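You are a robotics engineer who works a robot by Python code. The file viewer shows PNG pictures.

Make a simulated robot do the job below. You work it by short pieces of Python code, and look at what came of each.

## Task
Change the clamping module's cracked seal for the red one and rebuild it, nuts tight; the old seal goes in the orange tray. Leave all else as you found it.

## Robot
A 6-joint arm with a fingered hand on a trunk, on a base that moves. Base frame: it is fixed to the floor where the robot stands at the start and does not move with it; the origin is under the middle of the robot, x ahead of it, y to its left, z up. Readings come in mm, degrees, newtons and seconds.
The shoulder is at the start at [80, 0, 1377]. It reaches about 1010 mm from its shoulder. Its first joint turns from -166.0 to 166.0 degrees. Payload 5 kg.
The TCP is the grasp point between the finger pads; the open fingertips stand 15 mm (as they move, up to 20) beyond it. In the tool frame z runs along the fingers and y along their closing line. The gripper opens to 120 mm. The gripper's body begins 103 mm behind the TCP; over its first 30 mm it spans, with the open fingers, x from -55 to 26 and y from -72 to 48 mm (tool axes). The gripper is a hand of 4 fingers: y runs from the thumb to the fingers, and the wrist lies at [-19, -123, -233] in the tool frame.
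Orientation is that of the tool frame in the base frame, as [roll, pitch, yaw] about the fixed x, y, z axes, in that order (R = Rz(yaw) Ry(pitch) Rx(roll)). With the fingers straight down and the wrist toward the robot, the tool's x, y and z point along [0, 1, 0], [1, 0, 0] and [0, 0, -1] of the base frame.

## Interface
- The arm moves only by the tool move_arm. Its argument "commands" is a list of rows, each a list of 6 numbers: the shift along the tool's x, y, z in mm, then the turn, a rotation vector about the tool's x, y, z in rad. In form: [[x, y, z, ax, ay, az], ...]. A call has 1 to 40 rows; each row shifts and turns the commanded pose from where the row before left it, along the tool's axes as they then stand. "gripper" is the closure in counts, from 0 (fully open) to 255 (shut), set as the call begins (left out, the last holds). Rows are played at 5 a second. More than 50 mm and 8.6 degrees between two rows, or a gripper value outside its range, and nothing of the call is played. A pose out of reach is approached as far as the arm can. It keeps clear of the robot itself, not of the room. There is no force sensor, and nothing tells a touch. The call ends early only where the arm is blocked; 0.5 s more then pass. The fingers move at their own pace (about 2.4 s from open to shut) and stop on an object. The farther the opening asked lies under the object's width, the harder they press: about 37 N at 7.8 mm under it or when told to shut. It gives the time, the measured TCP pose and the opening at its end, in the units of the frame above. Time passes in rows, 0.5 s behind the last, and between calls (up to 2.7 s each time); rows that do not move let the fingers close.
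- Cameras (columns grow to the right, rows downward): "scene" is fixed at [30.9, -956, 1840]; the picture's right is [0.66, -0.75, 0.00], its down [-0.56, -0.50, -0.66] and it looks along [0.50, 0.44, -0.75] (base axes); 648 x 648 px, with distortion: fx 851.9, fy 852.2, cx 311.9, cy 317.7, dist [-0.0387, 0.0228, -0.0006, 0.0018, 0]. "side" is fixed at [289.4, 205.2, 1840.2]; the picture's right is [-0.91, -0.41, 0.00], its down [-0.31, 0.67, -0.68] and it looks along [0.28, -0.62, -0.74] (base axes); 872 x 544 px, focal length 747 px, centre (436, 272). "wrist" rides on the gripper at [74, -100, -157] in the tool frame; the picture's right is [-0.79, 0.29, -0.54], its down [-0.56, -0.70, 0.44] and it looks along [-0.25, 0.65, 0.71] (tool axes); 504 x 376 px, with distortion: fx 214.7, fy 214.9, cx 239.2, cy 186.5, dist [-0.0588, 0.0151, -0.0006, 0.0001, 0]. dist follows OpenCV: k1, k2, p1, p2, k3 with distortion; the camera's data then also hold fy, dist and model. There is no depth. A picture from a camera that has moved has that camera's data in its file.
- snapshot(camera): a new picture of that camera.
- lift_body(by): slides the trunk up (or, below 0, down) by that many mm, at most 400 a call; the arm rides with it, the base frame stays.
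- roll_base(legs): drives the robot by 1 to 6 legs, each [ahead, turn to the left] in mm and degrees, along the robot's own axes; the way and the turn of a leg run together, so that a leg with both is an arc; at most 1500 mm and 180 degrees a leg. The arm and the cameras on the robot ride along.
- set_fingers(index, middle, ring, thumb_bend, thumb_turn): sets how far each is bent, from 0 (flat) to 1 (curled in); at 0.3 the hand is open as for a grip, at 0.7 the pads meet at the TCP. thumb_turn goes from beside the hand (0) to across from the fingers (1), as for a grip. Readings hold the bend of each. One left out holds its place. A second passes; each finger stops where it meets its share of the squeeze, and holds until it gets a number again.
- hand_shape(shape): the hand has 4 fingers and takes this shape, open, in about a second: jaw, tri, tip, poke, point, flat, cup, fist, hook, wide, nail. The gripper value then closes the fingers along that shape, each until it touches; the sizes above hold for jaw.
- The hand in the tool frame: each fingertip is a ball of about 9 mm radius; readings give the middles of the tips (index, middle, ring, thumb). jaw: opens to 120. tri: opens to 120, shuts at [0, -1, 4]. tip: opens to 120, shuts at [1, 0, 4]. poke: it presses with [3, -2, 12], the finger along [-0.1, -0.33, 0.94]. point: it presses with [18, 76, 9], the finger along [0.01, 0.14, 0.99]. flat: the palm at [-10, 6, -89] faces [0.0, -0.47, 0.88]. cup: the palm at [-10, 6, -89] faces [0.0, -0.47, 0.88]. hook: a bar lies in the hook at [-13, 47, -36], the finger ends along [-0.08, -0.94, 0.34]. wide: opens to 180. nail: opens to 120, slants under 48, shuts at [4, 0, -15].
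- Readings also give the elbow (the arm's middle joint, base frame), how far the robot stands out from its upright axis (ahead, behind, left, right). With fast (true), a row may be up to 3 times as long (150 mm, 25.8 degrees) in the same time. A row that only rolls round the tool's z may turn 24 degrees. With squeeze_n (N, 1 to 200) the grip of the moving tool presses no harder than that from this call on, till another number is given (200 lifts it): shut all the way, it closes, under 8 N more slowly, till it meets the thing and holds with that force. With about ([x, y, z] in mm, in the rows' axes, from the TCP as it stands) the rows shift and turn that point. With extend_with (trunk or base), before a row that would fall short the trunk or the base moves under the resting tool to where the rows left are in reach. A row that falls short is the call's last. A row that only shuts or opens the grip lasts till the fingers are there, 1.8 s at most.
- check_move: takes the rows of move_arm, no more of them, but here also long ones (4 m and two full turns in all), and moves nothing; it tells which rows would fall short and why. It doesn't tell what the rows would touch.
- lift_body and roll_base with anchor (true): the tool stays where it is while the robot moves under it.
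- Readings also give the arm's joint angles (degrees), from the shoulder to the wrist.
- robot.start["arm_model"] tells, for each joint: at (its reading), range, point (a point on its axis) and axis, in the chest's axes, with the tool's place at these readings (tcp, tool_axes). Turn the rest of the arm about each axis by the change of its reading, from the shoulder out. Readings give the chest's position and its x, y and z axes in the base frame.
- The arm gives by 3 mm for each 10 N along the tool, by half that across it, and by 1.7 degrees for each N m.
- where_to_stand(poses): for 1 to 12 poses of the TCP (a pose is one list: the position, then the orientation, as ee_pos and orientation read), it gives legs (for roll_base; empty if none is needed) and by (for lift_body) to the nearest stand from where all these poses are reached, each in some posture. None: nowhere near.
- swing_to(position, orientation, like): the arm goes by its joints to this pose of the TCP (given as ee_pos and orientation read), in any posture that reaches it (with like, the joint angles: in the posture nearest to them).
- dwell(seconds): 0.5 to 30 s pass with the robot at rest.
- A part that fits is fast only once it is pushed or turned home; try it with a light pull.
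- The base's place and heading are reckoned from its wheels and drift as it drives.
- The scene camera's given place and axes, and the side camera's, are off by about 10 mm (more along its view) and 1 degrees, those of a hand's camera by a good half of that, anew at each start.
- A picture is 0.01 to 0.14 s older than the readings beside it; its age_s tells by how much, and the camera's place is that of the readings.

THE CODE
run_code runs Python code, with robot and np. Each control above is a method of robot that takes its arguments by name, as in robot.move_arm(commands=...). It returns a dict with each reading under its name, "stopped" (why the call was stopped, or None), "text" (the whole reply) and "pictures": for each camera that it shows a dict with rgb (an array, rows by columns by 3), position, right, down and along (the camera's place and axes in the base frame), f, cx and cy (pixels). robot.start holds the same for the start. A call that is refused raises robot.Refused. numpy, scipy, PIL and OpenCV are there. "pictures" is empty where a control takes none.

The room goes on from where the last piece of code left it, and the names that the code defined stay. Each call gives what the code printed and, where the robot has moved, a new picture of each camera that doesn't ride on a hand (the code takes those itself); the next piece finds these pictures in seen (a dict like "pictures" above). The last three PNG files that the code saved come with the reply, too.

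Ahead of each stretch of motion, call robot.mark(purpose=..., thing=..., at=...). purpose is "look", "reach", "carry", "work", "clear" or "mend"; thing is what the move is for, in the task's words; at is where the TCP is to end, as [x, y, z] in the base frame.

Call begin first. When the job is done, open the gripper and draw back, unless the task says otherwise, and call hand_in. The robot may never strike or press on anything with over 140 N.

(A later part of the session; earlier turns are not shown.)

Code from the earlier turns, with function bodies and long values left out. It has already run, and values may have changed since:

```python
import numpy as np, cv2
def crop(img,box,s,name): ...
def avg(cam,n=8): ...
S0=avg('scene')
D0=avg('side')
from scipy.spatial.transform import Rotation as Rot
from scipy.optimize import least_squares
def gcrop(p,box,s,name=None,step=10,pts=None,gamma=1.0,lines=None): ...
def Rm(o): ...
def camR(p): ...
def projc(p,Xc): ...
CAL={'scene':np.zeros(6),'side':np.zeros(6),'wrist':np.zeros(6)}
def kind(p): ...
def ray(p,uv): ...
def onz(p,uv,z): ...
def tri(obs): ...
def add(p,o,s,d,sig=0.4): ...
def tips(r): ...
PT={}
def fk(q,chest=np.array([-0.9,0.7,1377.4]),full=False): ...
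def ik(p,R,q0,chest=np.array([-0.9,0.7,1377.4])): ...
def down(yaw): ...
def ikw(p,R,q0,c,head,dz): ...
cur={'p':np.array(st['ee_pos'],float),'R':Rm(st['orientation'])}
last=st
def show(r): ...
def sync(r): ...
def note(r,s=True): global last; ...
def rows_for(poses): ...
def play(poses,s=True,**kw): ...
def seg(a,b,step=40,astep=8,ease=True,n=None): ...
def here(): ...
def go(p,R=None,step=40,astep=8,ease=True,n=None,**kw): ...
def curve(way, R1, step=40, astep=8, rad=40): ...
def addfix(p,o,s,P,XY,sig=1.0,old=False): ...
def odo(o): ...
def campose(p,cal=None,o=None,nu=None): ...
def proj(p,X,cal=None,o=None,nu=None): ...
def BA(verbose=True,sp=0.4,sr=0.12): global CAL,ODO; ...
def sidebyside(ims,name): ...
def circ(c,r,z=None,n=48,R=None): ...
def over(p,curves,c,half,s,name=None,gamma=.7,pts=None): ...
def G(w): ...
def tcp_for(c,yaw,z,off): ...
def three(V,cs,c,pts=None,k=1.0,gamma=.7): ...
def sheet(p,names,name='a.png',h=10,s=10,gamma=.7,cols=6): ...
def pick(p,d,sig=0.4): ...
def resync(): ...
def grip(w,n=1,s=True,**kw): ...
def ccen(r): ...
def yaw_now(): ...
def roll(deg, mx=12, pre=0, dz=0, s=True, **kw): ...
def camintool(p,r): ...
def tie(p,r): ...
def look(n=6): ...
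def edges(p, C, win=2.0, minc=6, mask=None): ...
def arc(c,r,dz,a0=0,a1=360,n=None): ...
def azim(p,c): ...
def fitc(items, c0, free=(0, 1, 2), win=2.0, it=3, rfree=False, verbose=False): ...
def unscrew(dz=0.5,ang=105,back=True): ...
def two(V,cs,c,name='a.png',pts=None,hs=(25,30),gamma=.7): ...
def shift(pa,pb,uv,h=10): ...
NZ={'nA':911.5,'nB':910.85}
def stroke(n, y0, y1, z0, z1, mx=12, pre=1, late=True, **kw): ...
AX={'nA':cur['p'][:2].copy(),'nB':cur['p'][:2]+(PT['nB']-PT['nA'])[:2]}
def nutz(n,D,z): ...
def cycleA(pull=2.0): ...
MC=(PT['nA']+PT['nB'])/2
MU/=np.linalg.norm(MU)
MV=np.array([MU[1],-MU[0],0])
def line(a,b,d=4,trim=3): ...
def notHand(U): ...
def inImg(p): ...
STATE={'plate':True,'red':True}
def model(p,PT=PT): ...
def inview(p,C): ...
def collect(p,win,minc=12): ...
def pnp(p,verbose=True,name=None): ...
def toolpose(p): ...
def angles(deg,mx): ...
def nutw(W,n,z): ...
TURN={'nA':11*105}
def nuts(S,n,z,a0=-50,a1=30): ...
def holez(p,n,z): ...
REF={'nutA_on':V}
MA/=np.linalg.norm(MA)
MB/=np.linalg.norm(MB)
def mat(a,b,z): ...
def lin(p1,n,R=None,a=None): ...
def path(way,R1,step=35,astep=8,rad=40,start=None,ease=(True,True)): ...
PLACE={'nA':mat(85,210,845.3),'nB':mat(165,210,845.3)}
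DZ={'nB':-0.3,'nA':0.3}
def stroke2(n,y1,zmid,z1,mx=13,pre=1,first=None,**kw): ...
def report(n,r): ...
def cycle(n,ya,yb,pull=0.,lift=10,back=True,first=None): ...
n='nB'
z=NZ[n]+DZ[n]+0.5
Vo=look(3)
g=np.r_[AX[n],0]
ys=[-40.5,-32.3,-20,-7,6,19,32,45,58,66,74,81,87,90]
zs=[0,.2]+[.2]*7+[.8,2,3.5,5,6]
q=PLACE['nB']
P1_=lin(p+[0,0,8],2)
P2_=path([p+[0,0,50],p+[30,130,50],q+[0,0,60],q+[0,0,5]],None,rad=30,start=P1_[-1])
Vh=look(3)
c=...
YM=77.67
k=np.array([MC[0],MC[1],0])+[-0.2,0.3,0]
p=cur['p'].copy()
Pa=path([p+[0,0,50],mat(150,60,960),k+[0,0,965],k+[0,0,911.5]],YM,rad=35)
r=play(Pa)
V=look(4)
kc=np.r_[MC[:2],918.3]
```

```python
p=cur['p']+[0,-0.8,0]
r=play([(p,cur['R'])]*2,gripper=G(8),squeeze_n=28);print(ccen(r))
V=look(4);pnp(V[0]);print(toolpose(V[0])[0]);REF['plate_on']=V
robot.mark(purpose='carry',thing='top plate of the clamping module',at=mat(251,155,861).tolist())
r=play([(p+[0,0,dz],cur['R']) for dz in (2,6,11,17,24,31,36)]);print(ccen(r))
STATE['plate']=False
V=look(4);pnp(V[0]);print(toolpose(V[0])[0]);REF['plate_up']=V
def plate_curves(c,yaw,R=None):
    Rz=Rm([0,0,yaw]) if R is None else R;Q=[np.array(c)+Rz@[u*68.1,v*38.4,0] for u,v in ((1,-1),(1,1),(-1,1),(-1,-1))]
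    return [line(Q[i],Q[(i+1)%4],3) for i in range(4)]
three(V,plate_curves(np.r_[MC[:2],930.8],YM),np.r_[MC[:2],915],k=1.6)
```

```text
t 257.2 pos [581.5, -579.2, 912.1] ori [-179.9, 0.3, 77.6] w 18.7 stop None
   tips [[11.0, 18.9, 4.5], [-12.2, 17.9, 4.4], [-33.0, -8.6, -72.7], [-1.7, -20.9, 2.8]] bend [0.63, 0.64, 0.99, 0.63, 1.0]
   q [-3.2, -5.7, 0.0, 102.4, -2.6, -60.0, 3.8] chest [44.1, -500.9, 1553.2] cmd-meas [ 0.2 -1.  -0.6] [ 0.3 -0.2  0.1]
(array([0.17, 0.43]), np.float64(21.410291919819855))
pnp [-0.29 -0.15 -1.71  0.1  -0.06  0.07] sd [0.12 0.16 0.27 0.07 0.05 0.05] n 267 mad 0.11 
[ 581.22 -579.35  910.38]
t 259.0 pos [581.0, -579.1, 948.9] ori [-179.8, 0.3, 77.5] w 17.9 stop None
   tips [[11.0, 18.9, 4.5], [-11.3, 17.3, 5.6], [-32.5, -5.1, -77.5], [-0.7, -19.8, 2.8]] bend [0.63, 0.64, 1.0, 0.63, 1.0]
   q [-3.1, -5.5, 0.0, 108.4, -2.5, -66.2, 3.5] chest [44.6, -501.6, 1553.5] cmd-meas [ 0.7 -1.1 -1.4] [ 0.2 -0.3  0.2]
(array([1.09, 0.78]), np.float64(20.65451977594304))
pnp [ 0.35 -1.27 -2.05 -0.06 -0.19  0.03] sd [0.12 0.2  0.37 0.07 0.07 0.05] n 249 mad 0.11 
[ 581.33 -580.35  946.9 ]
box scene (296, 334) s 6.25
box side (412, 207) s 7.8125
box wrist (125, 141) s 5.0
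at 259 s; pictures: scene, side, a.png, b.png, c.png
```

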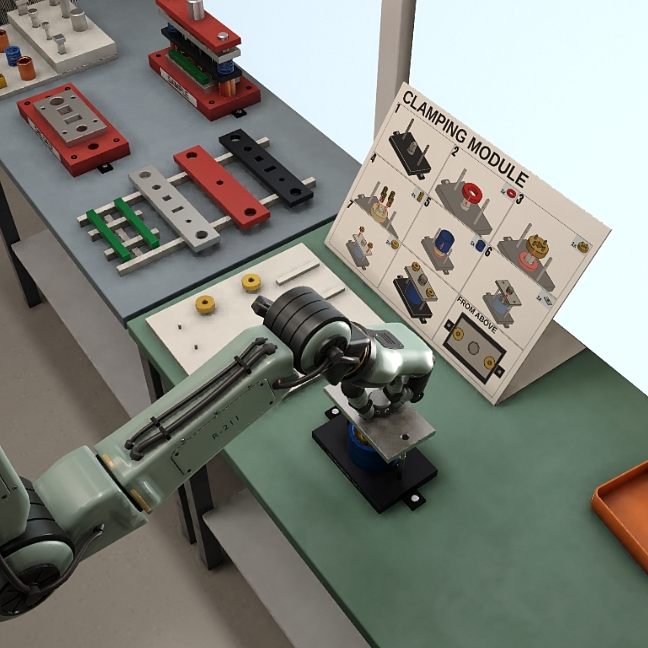

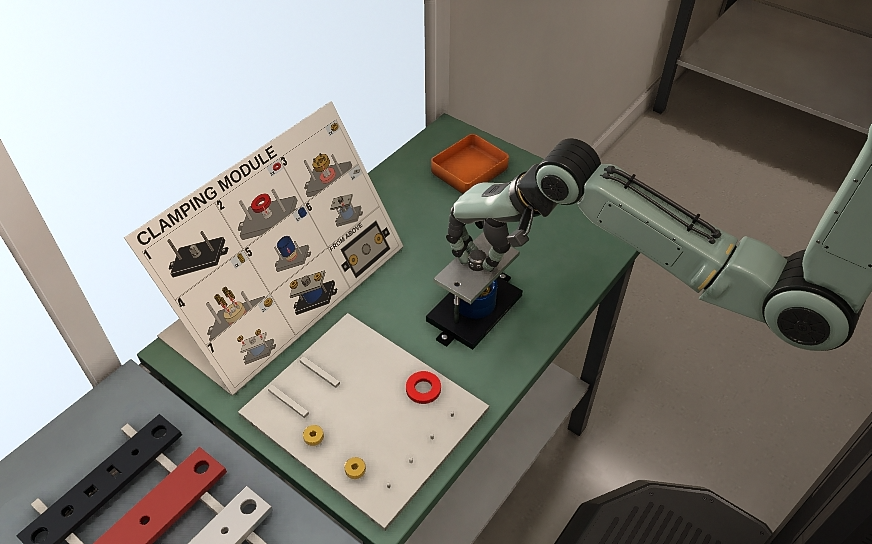

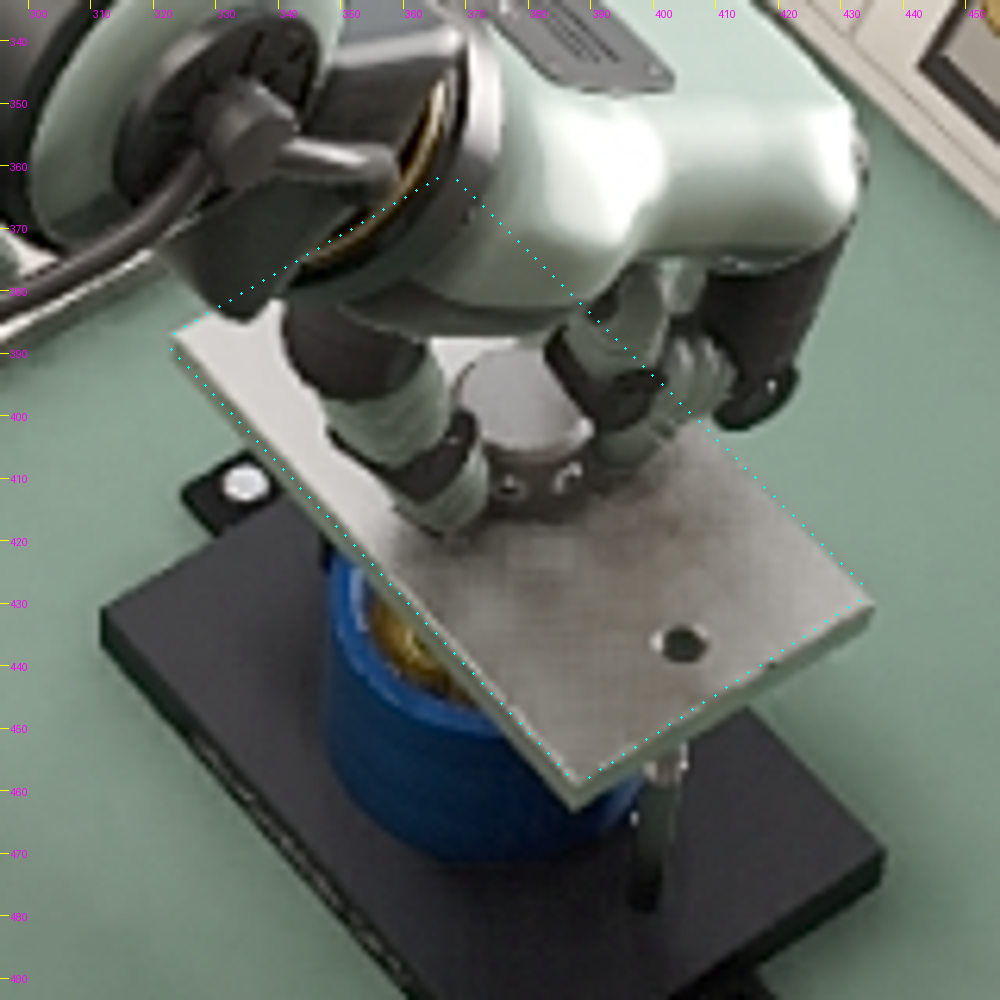

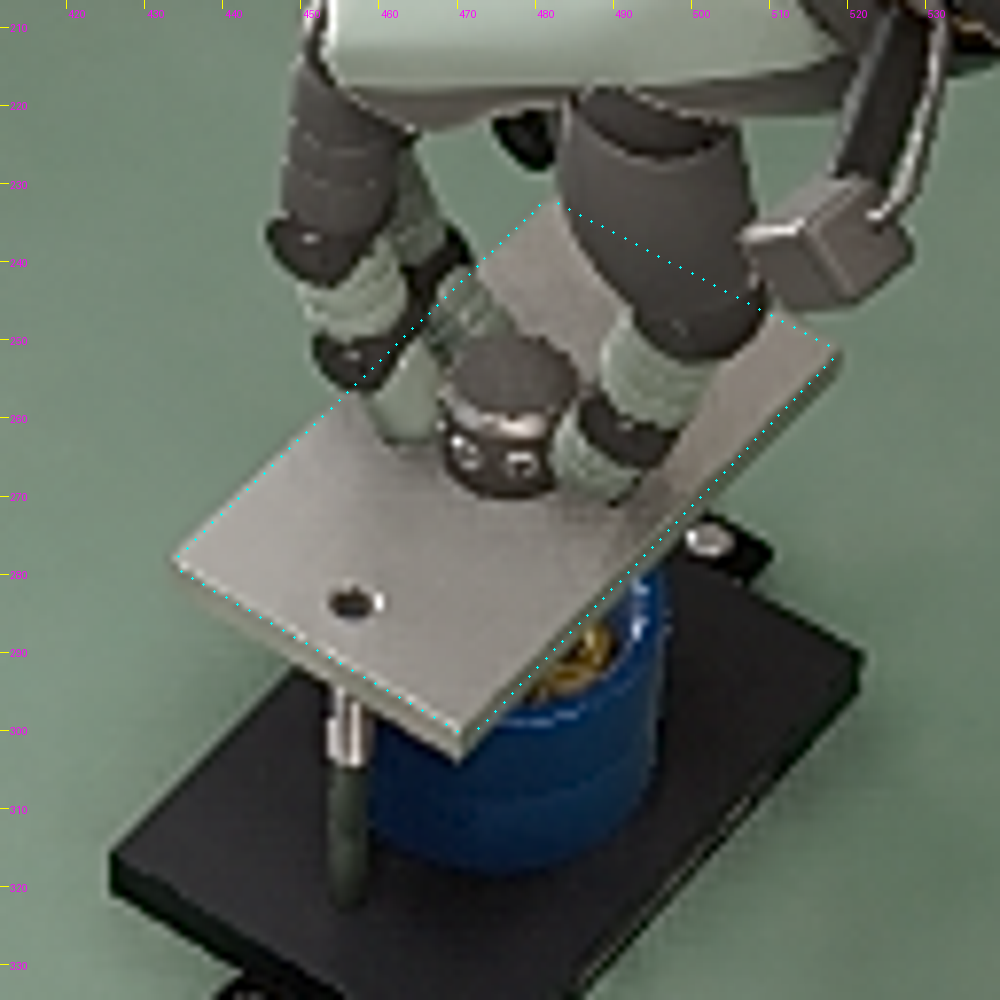

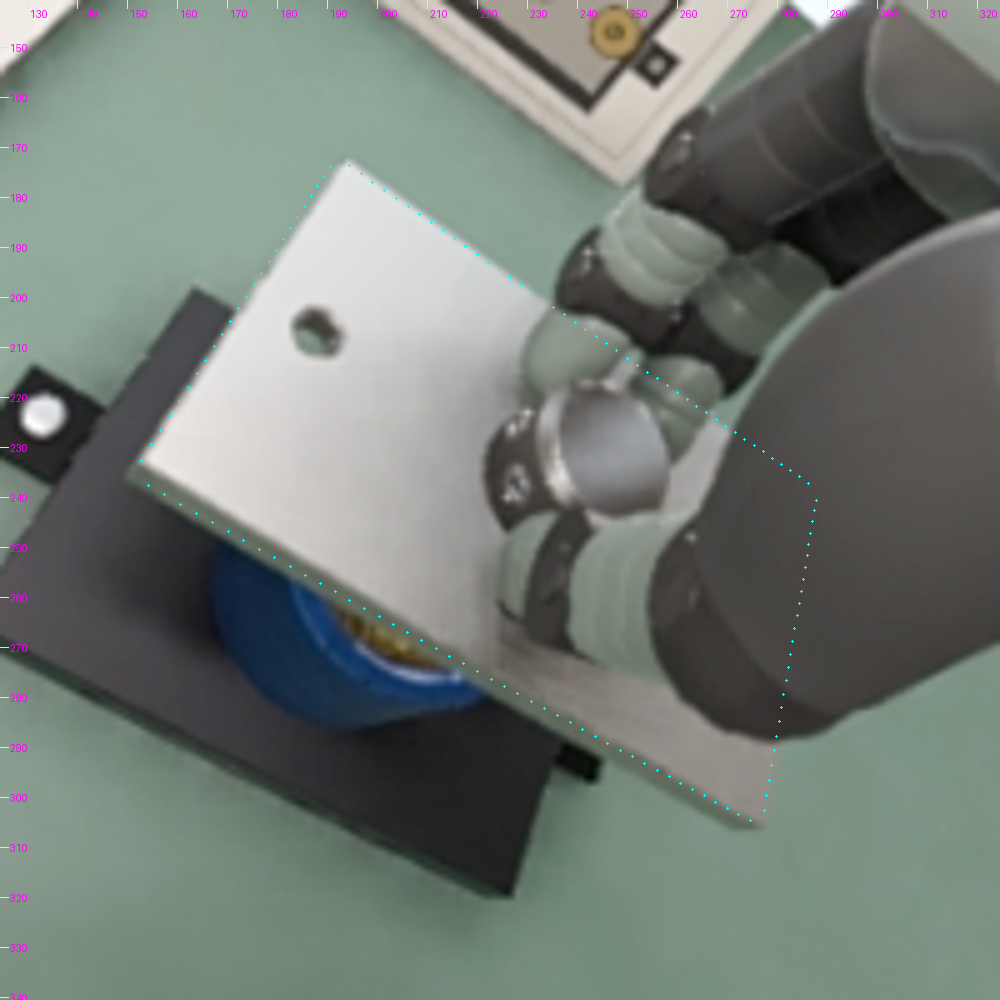

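```python
PH=(68.1,38.4)
def fitrigid(views,curves_fn,c0,R0,wins=(3,2,1.5),free=range(6),verbose=True,prior=(3,3,3,3,3,3),minc=8):
    # curves_fn(view,c,R) -> list of curves in the part's frame
    c=np.array(c0,float);R=R0.copy();free=list(free)
    for win in wins:
        data=[]
        for p in views:
            for L in curves_fn(p,c,R):
                i,E,N,s=edges(p,c+L@R.T,win,minc,p.get('mask') or (notHand if kind(p)=='wrist' else inImg(p)))
                if len(i): data.append((p,L[i],E,N))
        def up(x):
            d=np.zeros(6);d[free]=x;return c+d[:3],Rot.from_rotvec(np.radians(d[3:])).as_matrix()@R
        def f(x):
            cc,RR_=up(x);return np.concatenate([((proj(p,cc+L@RR_.T)-E)*N).sum(1) for p,L,E,N in data]+[x/np.array(prior)[free]*.3])
        s=least_squares(f,np.zeros(len(free)),loss='cauchy',f_scale=win/5);c,R=up(s.x)
    if verbose:
        sd=np.sqrt(np.diag(np.linalg.inv(s.jac.T@s.jac)))*.5
        print('rigid',c.round(2),'rpy',Rot.from_matrix(R).as_euler('xyz',degrees=True).round(2),'up',(R[:,2]*57.3)[:2].round(2),'sd',sd.round(2),'n',{k:sum(len(d[1]) for d in data if kind(d[0])==k) for k in CAL},'mad',np.median(np.abs(s.fun)).round(2))
    return c,R
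def plate_fn(p,c,R):
    t,_=campose(p);tl=R.T@(t-c);Q=[np.array([u*PH[0],v*PH[1],0]) for u,v in ((1,-1),(1,1),(-1,1),(-1,-1))];out=[]
    for i in range(4):
        a,b=Q[i],Q[(i+1)%4];m=(a+b)/2;out.append(line(a,b,3))
    return out
print('seated');c0,R0=fitrigid([S0,D0],plate_fn,np.r_[MC[:2],894.8],Rm([0,0,YM]));fitrigid(list(REF['plate_open']),plate_fn,np.r_[MC[:2],894.8],Rm([0,0,YM]))
print('held');c1,R1_=fitrigid(list(V),plate_fn,np.r_[MC[:2],930.8],Rm([0,0,YM]))
q=mat(252,155,0);q[2]=cur['p'][2]+(836.4+8-c1[2]);PLACE['plate']=q;print(q)
p=cur['p'].copy()
Pa=path([p+[0,0,14],p+[55,100,14],q+[0,0,60],q+[0,0,6]],np.degrees(np.arctan2(MB[1],MB[0])),step=28,rad=30)
r=play(Pa);print(ccen(r))
V=look(4);pnp(V[0]);print(toolpose(V[0])[0])
c2,R2_=fitrigid(list(V),plate_fn,c1+cur['p']-p,R1_)
three(V,plate_curves(c2,0,R2_),c2,k=1.6)
```

```text
seated
rigid [ 582.23 -579.53  894.38] rpy [ 1.26  0.03 77.49] up [ 1.23 -0.25] sd [0.16 0.16 0.27 0.24 0.21 0.16] n {'scene': 134, 'side': 130, 'wrist': 0} mad 0.12
rigid [ 582.44 -579.81  893.84] rpy [ 0.49  0.05 77.12] up [ 0.49 -0.06] sd [0.15 0.13 0.26 0.27 0.24 0.16] n {'scene': 110, 'side': 107, 'wrist': 57} mad 0.16
held
rigid [ 582.67 -580.87  930.36] rpy [ 1.51  0.73 76.04] up [1.64 0.35] sd [0.17 0.11 0.3  0.25 0.22 0.16] n {'scene': 114, 'side': 113, 'wrist': 58} mad 0.14
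[ 760.74 -305.94  861.54]
t 264.0 pos [760.5, -306.7, 867.2] ori [180.0, 0.1, 76.5] w 17.6 stop None
   tips [[11.0, 18.9, 4.5], [-11.7, 18.7, 3.9], [-32.5, -5.1, -77.5], [-1.0, -20.5, 2.6]] bend [0.63, 0.64, 1.0, 0.63, 1.0]
   q [-35.4, 30.5, 0.0, 45.4, -28.8, -48.5, 50.8] chest [45.6, -501.0, 1553.4] cmd-meas [0.2 0.8 0.3] [ 0.1 -0.   0.5]
(array([-0.19,  0.78]), np.float64(21.29645153402948))
pnp [ 1.03  0.75 -2.3  -0.26 -0.9   0.27] sd [0.38 0.08 0.38 0.12 0.06 0.06] n 109 mad 0.11 
[ 761.47 -305.88  865.09]
rigid [ 764.23 -306.78  847.45] rpy [ 1.08  0.3  74.7 ] up [1.12 0.  ] sd [0.25 0.17 0.39 0.33 0.24 0.22] n {'scene': 113, 'side': 126, 'wrist': 55} mad 0.24
box scene (232, 198) s 6.25
box side (236, 315) s 7.8125
box wrist (133, 136) s 5.0
at 264 s; pictures: scene, side, a.png, b.png, c.png
```

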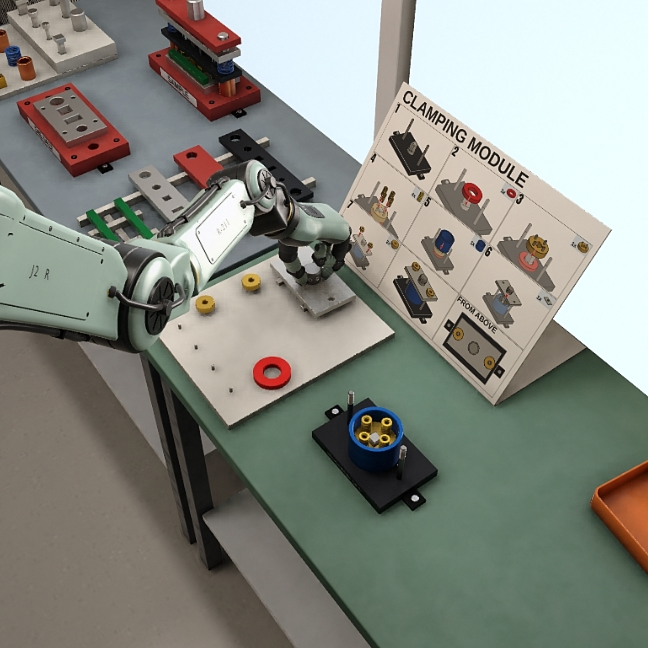

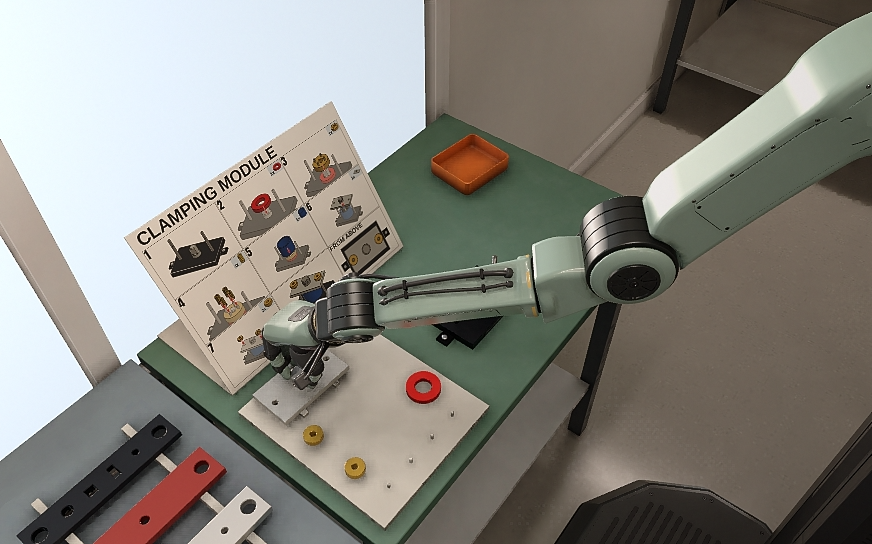

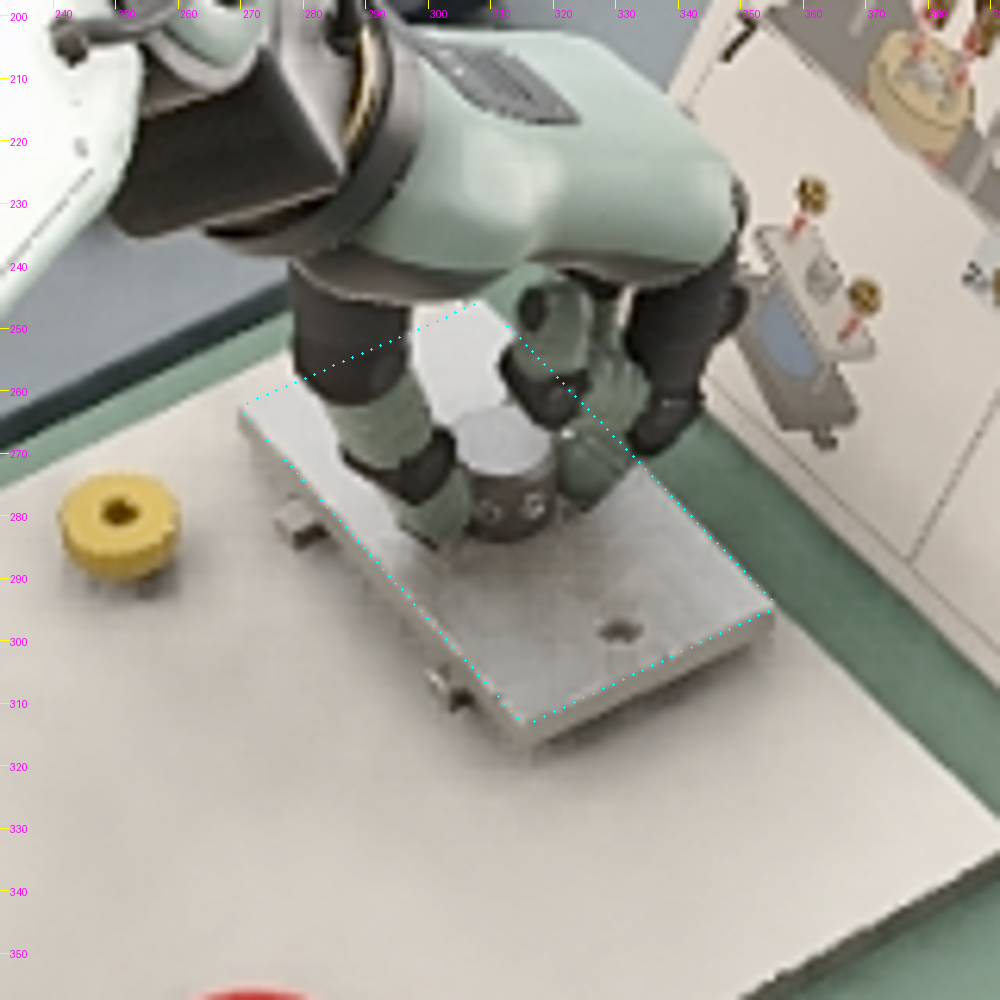

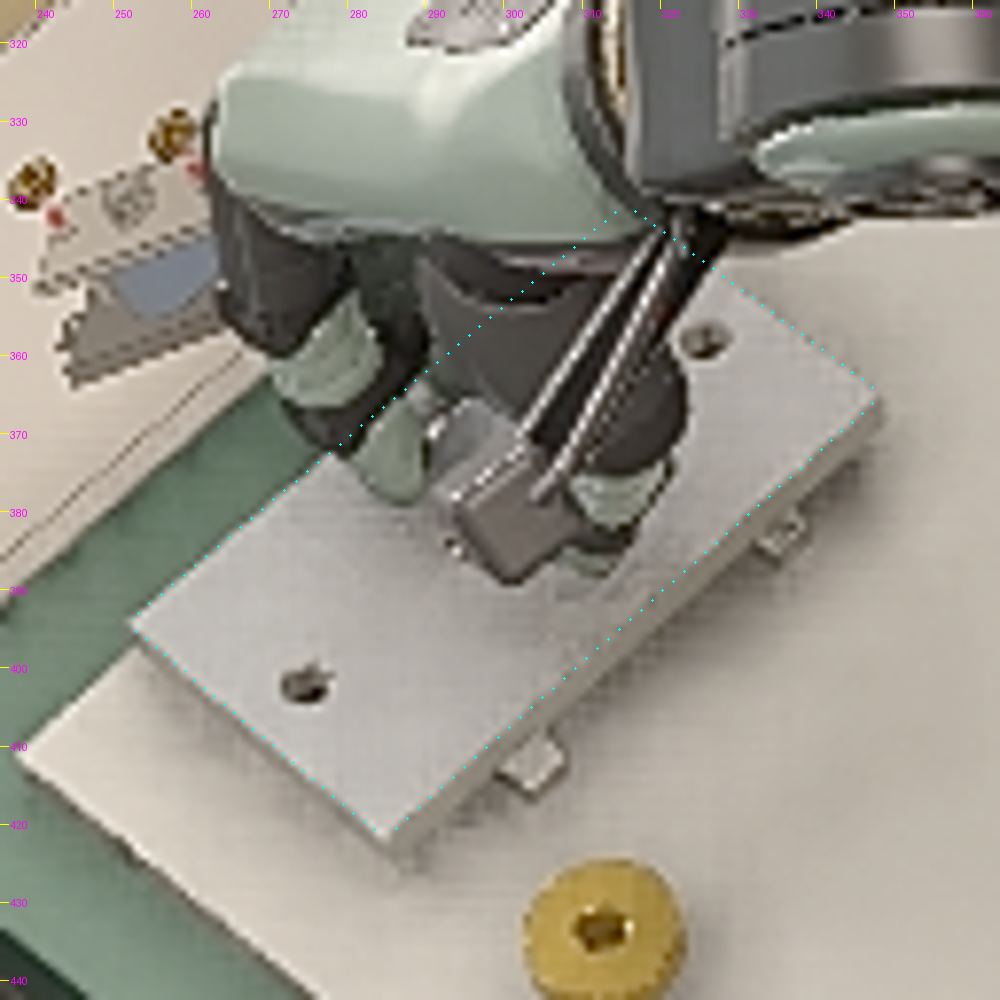

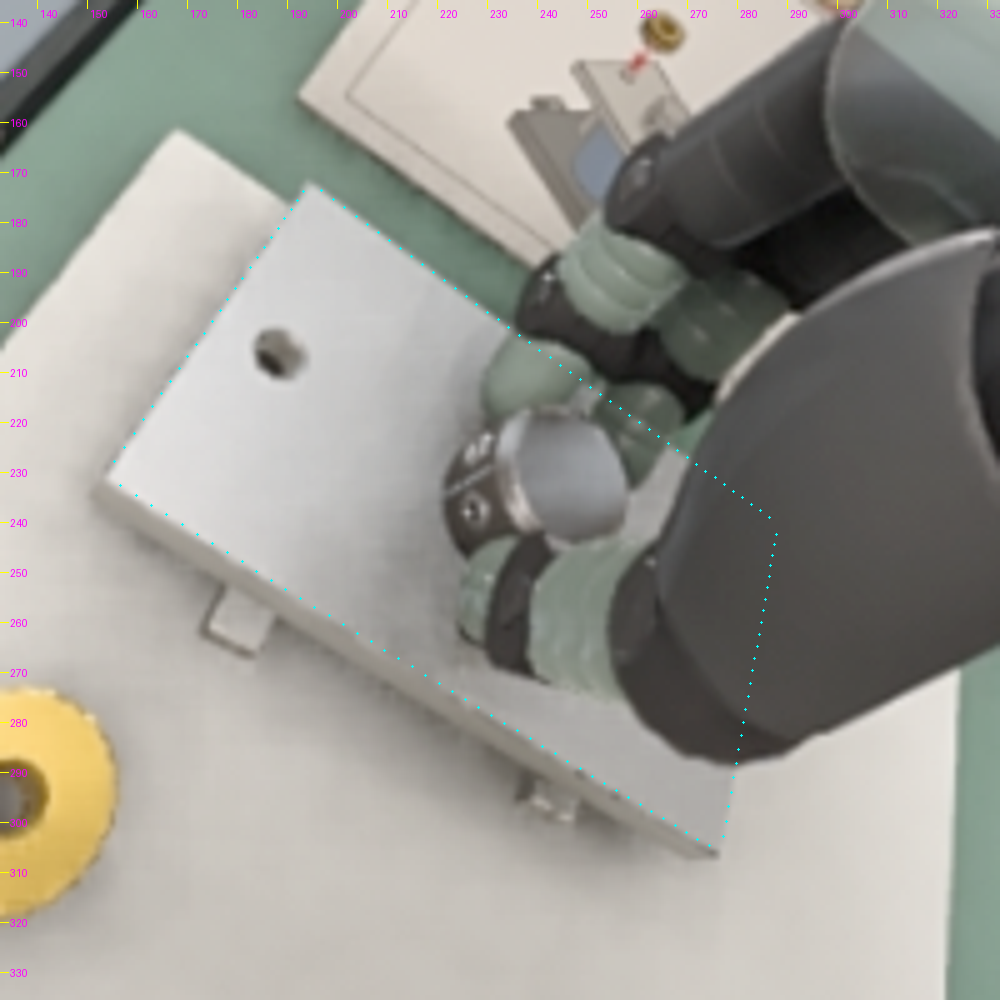

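```python
q=cur['p']+[0,0,-4.8]-2*MA
r=play(lin(q,3));PLACE['plate']=q.copy()
robot.mark(purpose='clear',thing='top plate of the clamping module',at=(q+[0,0,50]).tolist())
r=grip(40)
V=look(4);pnp(V[0]);print(toolpose(V[0])[0]);REF['plate_mat']=V
c2,R2_=fitrigid(list(V),plate_fn,c2+[-2,0,-3.5],Rm([0,0,74.7]))
S_=avg('scene',6);REF['open_scene']=S_
gcrop(S_,(330,385,425,485),12,'a.png',gamma=.7)
```

```text
t 264.8 pos [760.1, -305.1, 866.0] ori [179.7, 0.0, 76.6] w 17.6 stop None
   tips [[11.0, 18.9, 4.5], [-11.7, 18.7, 3.9], [-32.5, -5.1, -77.5], [-1.0, -20.5, 2.6]] bend [0.63, 0.64, 1.0, 0.63, 1.0]
   q [-35.5, 30.5, 0.0, 45.0, -29.2, -48.0, 51.3] chest [44.4, -500.8, 1552.9] cmd-meas [-1.3 -0.4 -3.3] [0.1 0.3 0.4]
t 266.5 pos [759.0, -305.2, 865.3] ori [179.6, -0.1, 76.6] w 43.4 stop None
   tips [[10.4, 30.0, 4.7], [-10.8, 30.1, 4.2], [-32.7, -8.0, -66.0], [0.9, -32.6, 2.5]] bend [0.55, 0.56, 0.95, 0.55, 1.0]
   q [-35.5, 30.6, 0.0, 44.4, -29.4, -47.6, 51.6] chest [43.3, -502.1, 1552.5] cmd-meas [-0.2 -0.3 -2.6] [-0.   0.4  0.4]
pnp [ 1.12  0.16 -2.4  -0.3  -0.74  0.  ] sd [0.41 0.09 0.45 0.12 0.07 0.06] n 110 mad 0.11 
[ 760.02 -305.    863.09]
rigid [ 763.43 -306.51  847.17] rpy [-0.02  0.2  74.6 ] up [0.03 0.2 ] sd [0.2  0.15 0.34 0.33 0.23 0.19] n {'scene': 110, 'side': 120, 'wrist': 56} mad 0.22
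at 267 s; pictures: scene, side, a.png
```

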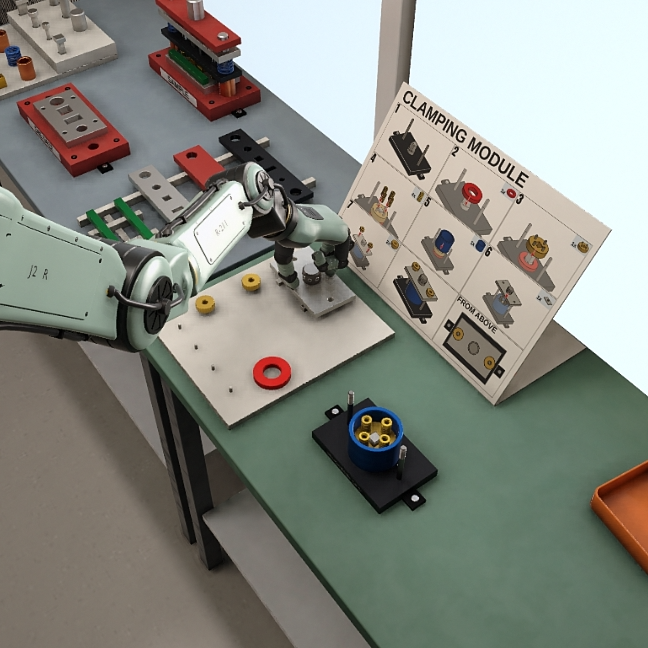

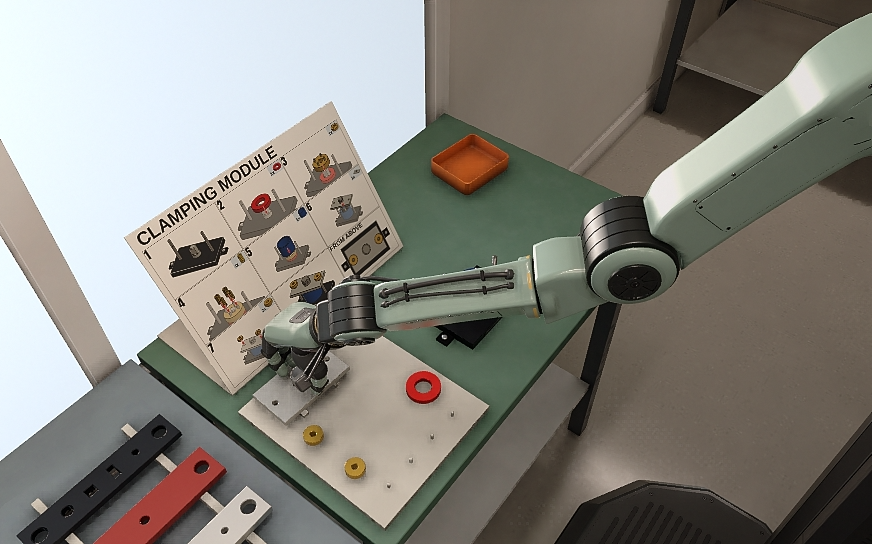

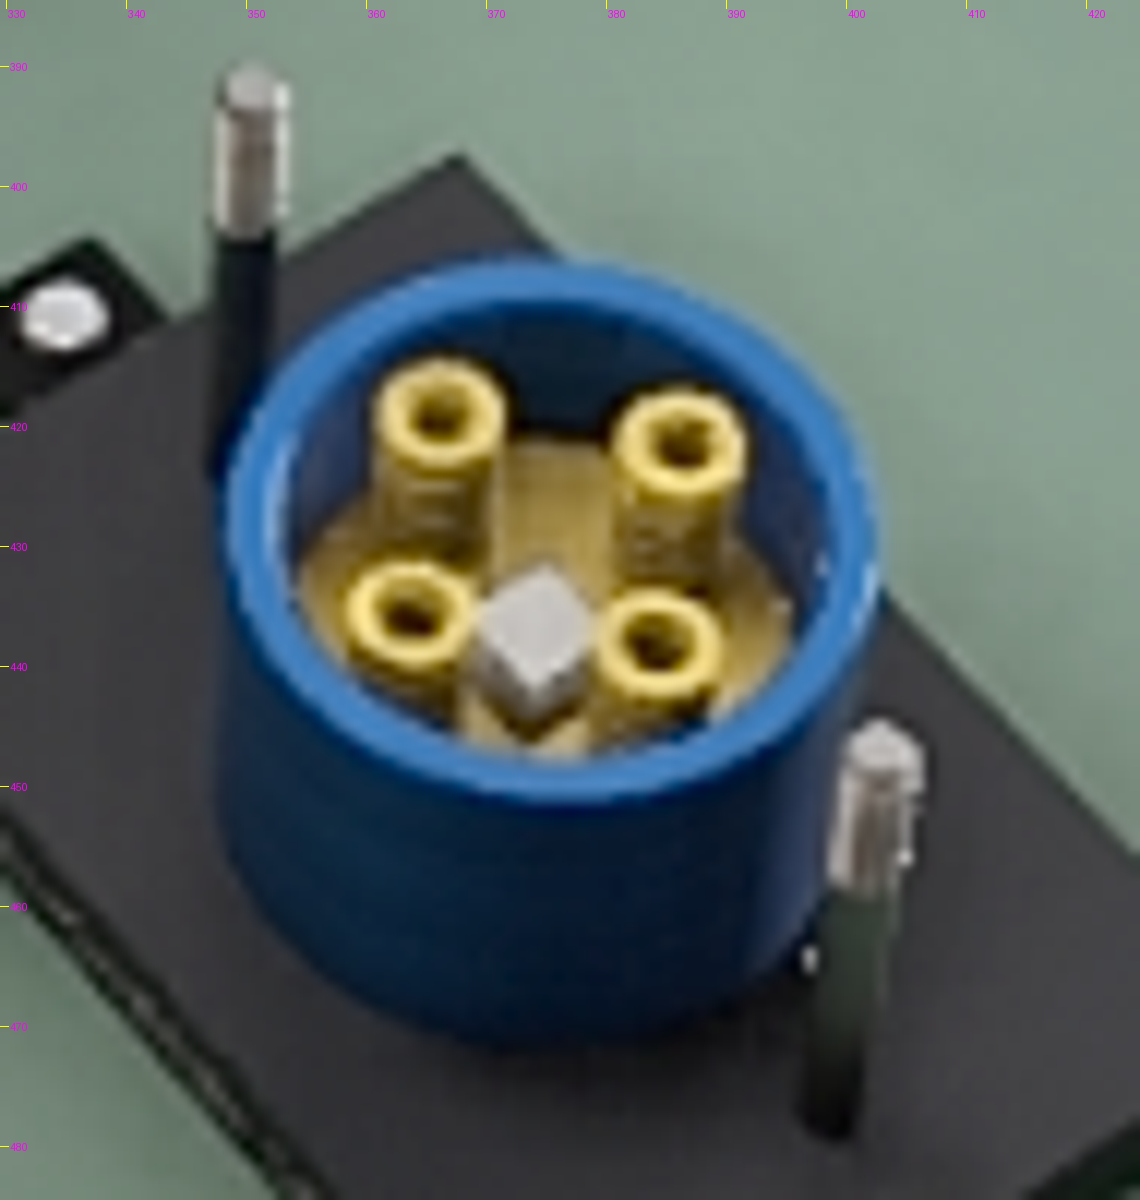

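```python
def uvc(o,s,XY): return np.array(o)+np.array(XY)/s-.5
o=(330,385)
for nm,xy in dict(sp1=(441,411),sp2=(680,440),sp3=(412,611),sp4=(658,642)).items():
    X=onz(S_,uvc(o,12,xy),886);print(nm,X,(X-MC)@MU,(X-MC)@MV)
def onaxis(p,uv,c):
    a=proj(p,np.r_[c[:2],860])[0];d=proj(p,np.r_[c[:2],861])[0]-a;z=860+(uv-a)@d/(d@d)
    a=proj(p,np.r_[c[:2],z])[0];return z+(uv-a)@d/(d@d),(uv-a)
print('post top',onaxis(S_,uvc(o,12,(536,626)),MC));zp=onaxis(S_,uvc(o,12,(536,626)),MC)[0]
for xy in [(545,565),(598,632),(532,688),(472,618)]:
    X=onz(S_,uvc(o,12,xy),zp);print('  corner',(X-MC)@MU,(X-MC)@MV)
print('studs',onaxis(S_,uvc(o,12,(253,85)),PT['nA']),onaxis(S_,uvc(o,12,(880,745)),PT['nB']))
print('springs mid',onaxis(S_,uvc(o,12,(547.7,526)),MC))
print(fitc([(S_,36,0,100,260),(S_,36,0,-70,70)],np.r_[MC[:2],886.8],free=(0,1),rfree=True,verbose=True))
print(fitc([(S_,31,0,100,260),(S_,31,0,-70,70)],np.r_[MC[:2],886.8],free=(0,1),rfree=True,verbose=True))
print(fitc([(S0,36,0,-80,10),(D0,36,0,10,80),(REF['plate_up'][2],36,0,-50,80),(REF['plate_up'][0],36,0,-60,60)],np.r_[MC[:2],833.8],free=(0,1),rfree=True,verbose=True))
cs=[circ(MC,36,886.8),circ(MC,31,886.8),circ(MC,36,833.8),circ(MC,29,861)]
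over(S_,cs,np.r_[MC[:2],870],45,12,'a.png')
```

```text
sp1 [ 585.32 -561.54  886.  ] 18.47420073142753 -0.5250400065704497
sp2 [ 599.8  -583.97  886.  ] -0.3482315770854751 18.415397269269455
sp3 [ 562.4  -576.01  886.  ] -0.5515815719376058 -19.822751928557732
sp4 [ 577.01 -598.8   886.  ] -19.695263114783092 -0.6820655261693324
post top (np.float64(865.0904759554492), array([-0.28, -0.02]))
  corner 6.063131804661759 5.726487854540928
  corner -4.482933767072724 4.802895366917483
  corner -5.925910538731609 -5.865287041987666
  corner 5.346605842478418 -5.380102098290164
studs (np.float64(907.5822272045862), array([-0.11,  0.66])) (np.float64(906.8466635005323), array([-0.21,  0.64]))
springs mid (np.float64(884.6435817308925), array([-0.09,  0.16]))
fit [ 580.99 -580.68  886.8 ] dr -0.18 n 49 mad 0.11
(array([ 580.99, -580.68,  886.8 ]), np.float64(-0.18257169159081205))
fit [ 581.   -580.82  886.8 ] dr -0.52 n 48 mad 0.13
(array([ 581.  , -580.82,  886.8 ]), np.float64(-0.5213413622097682))
fit [ 581.77 -580.19  833.8 ] dr -0.62 n 46 mad 0.25
(array([ 581.77, -580.19,  833.8 ]), np.float64(-0.6176237832697031))
box scene (329, 389) s 12
at 267 s; pictures: a.png
```

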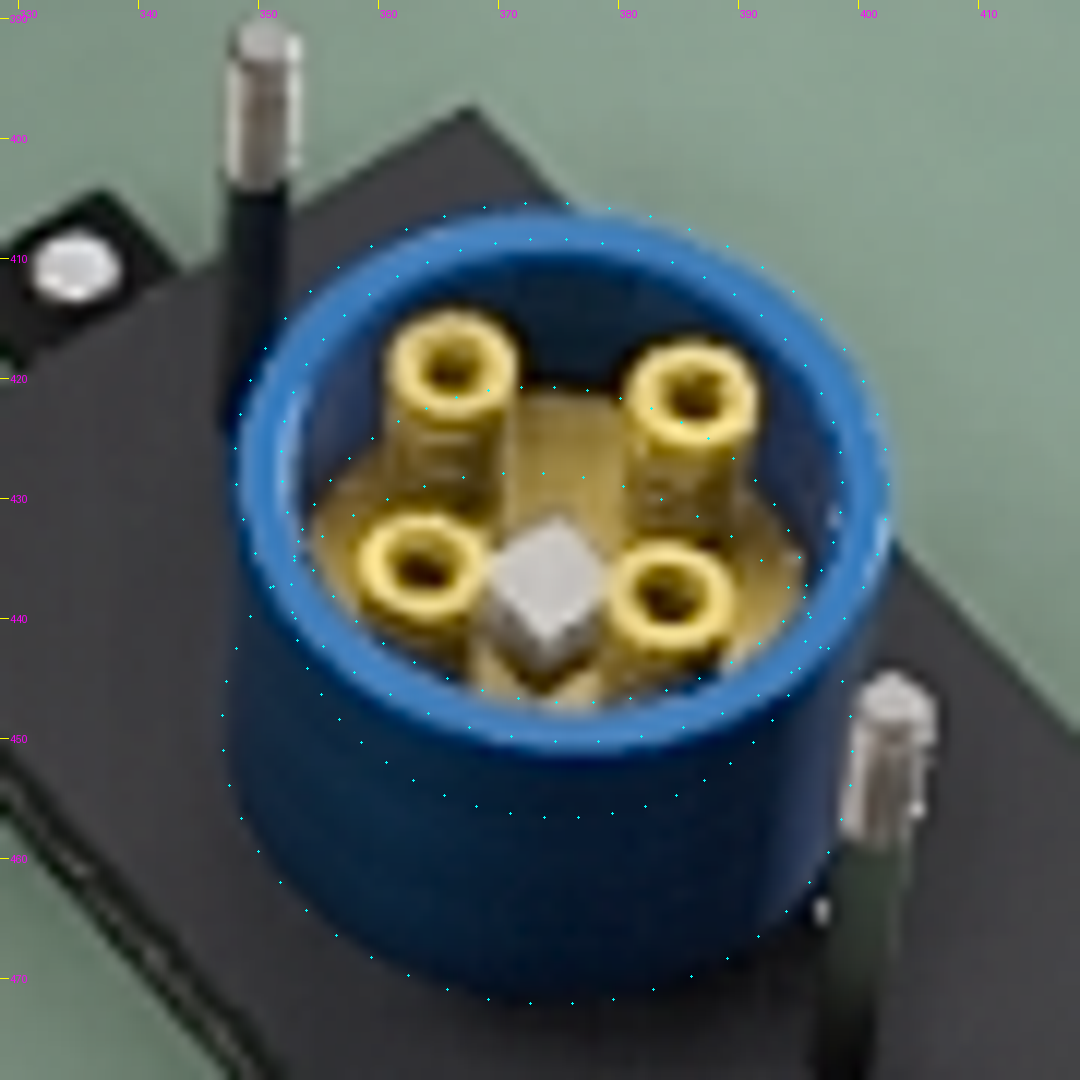

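```python
robot.mark(purpose='reach',thing='blue sleeve of the clamping module',at=[582,-580,877])
k=np.array([MC[0],MC[1],0])+[-0.2,-0.5,0];p=cur['p'].copy()
Pa=path([p+[0,0,55],mat(160,20,955),k+[0,0,955],k+[0,0,877]],YM,rad=35)
r=play(Pa,gripper=G(84))
V=look(4);pnp(V[0]);print(toolpose(V[0])[0]);REF['sleeve_open']=V
RS=35.6;RSI=30.5
sc=fitc([(p,RS,0,100,260) for p in V]+[(p,RS,0,-70,70) for p in V]+[(p,RSI,0,-70,70) for p in V]+[(p,RSI,0,100,260) for p in V],np.r_[MC[:2],885.5],verbose=True)
three(V,[circ(sc,RS),circ(sc,RSI)],sc,pts=tips(last),k=1.3)
```

```text
t 271.3 pos [581.3, -578.5, 877.1] ori [-180.0, 0.3, 77.1] w 86.4 stop None
   tips [[11.3, 52.4, 4.8], [-10.9, 51.7, 5.3], [-33.8, -8.4, -65.6], [0.1, -53.2, 4.0]] bend [0.41, 0.42, 0.95, 0.41, 0.99]
   q [-3.4, -5.7, 0.0, 96.6, -3.5, -54.0, 5.2] chest [43.7, -501.9, 1552.5] cmd-meas [ 0.4 -1.7 -0.1] [ 0.3 -0.1  0.6]
pnp [-0.74 -1.4  -1.55 -0.17 -0.2  -0.11] sd [0.17 0.42 0.34 0.28 0.16 0.1 ] n 180 mad 0.1 
[ 580.51 -579.89  875.61]
fit [ 582.74 -579.81  883.76] dr 0.0 n 230 mad 0.38
box scene (310, 363) s 7.692307692307692
box side (423, 231) s 9.615384615384615
box wrist (167, 147) s 6.153846153846153
at 271 s; pictures: scene, side, a.png, b.png, c.png
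```

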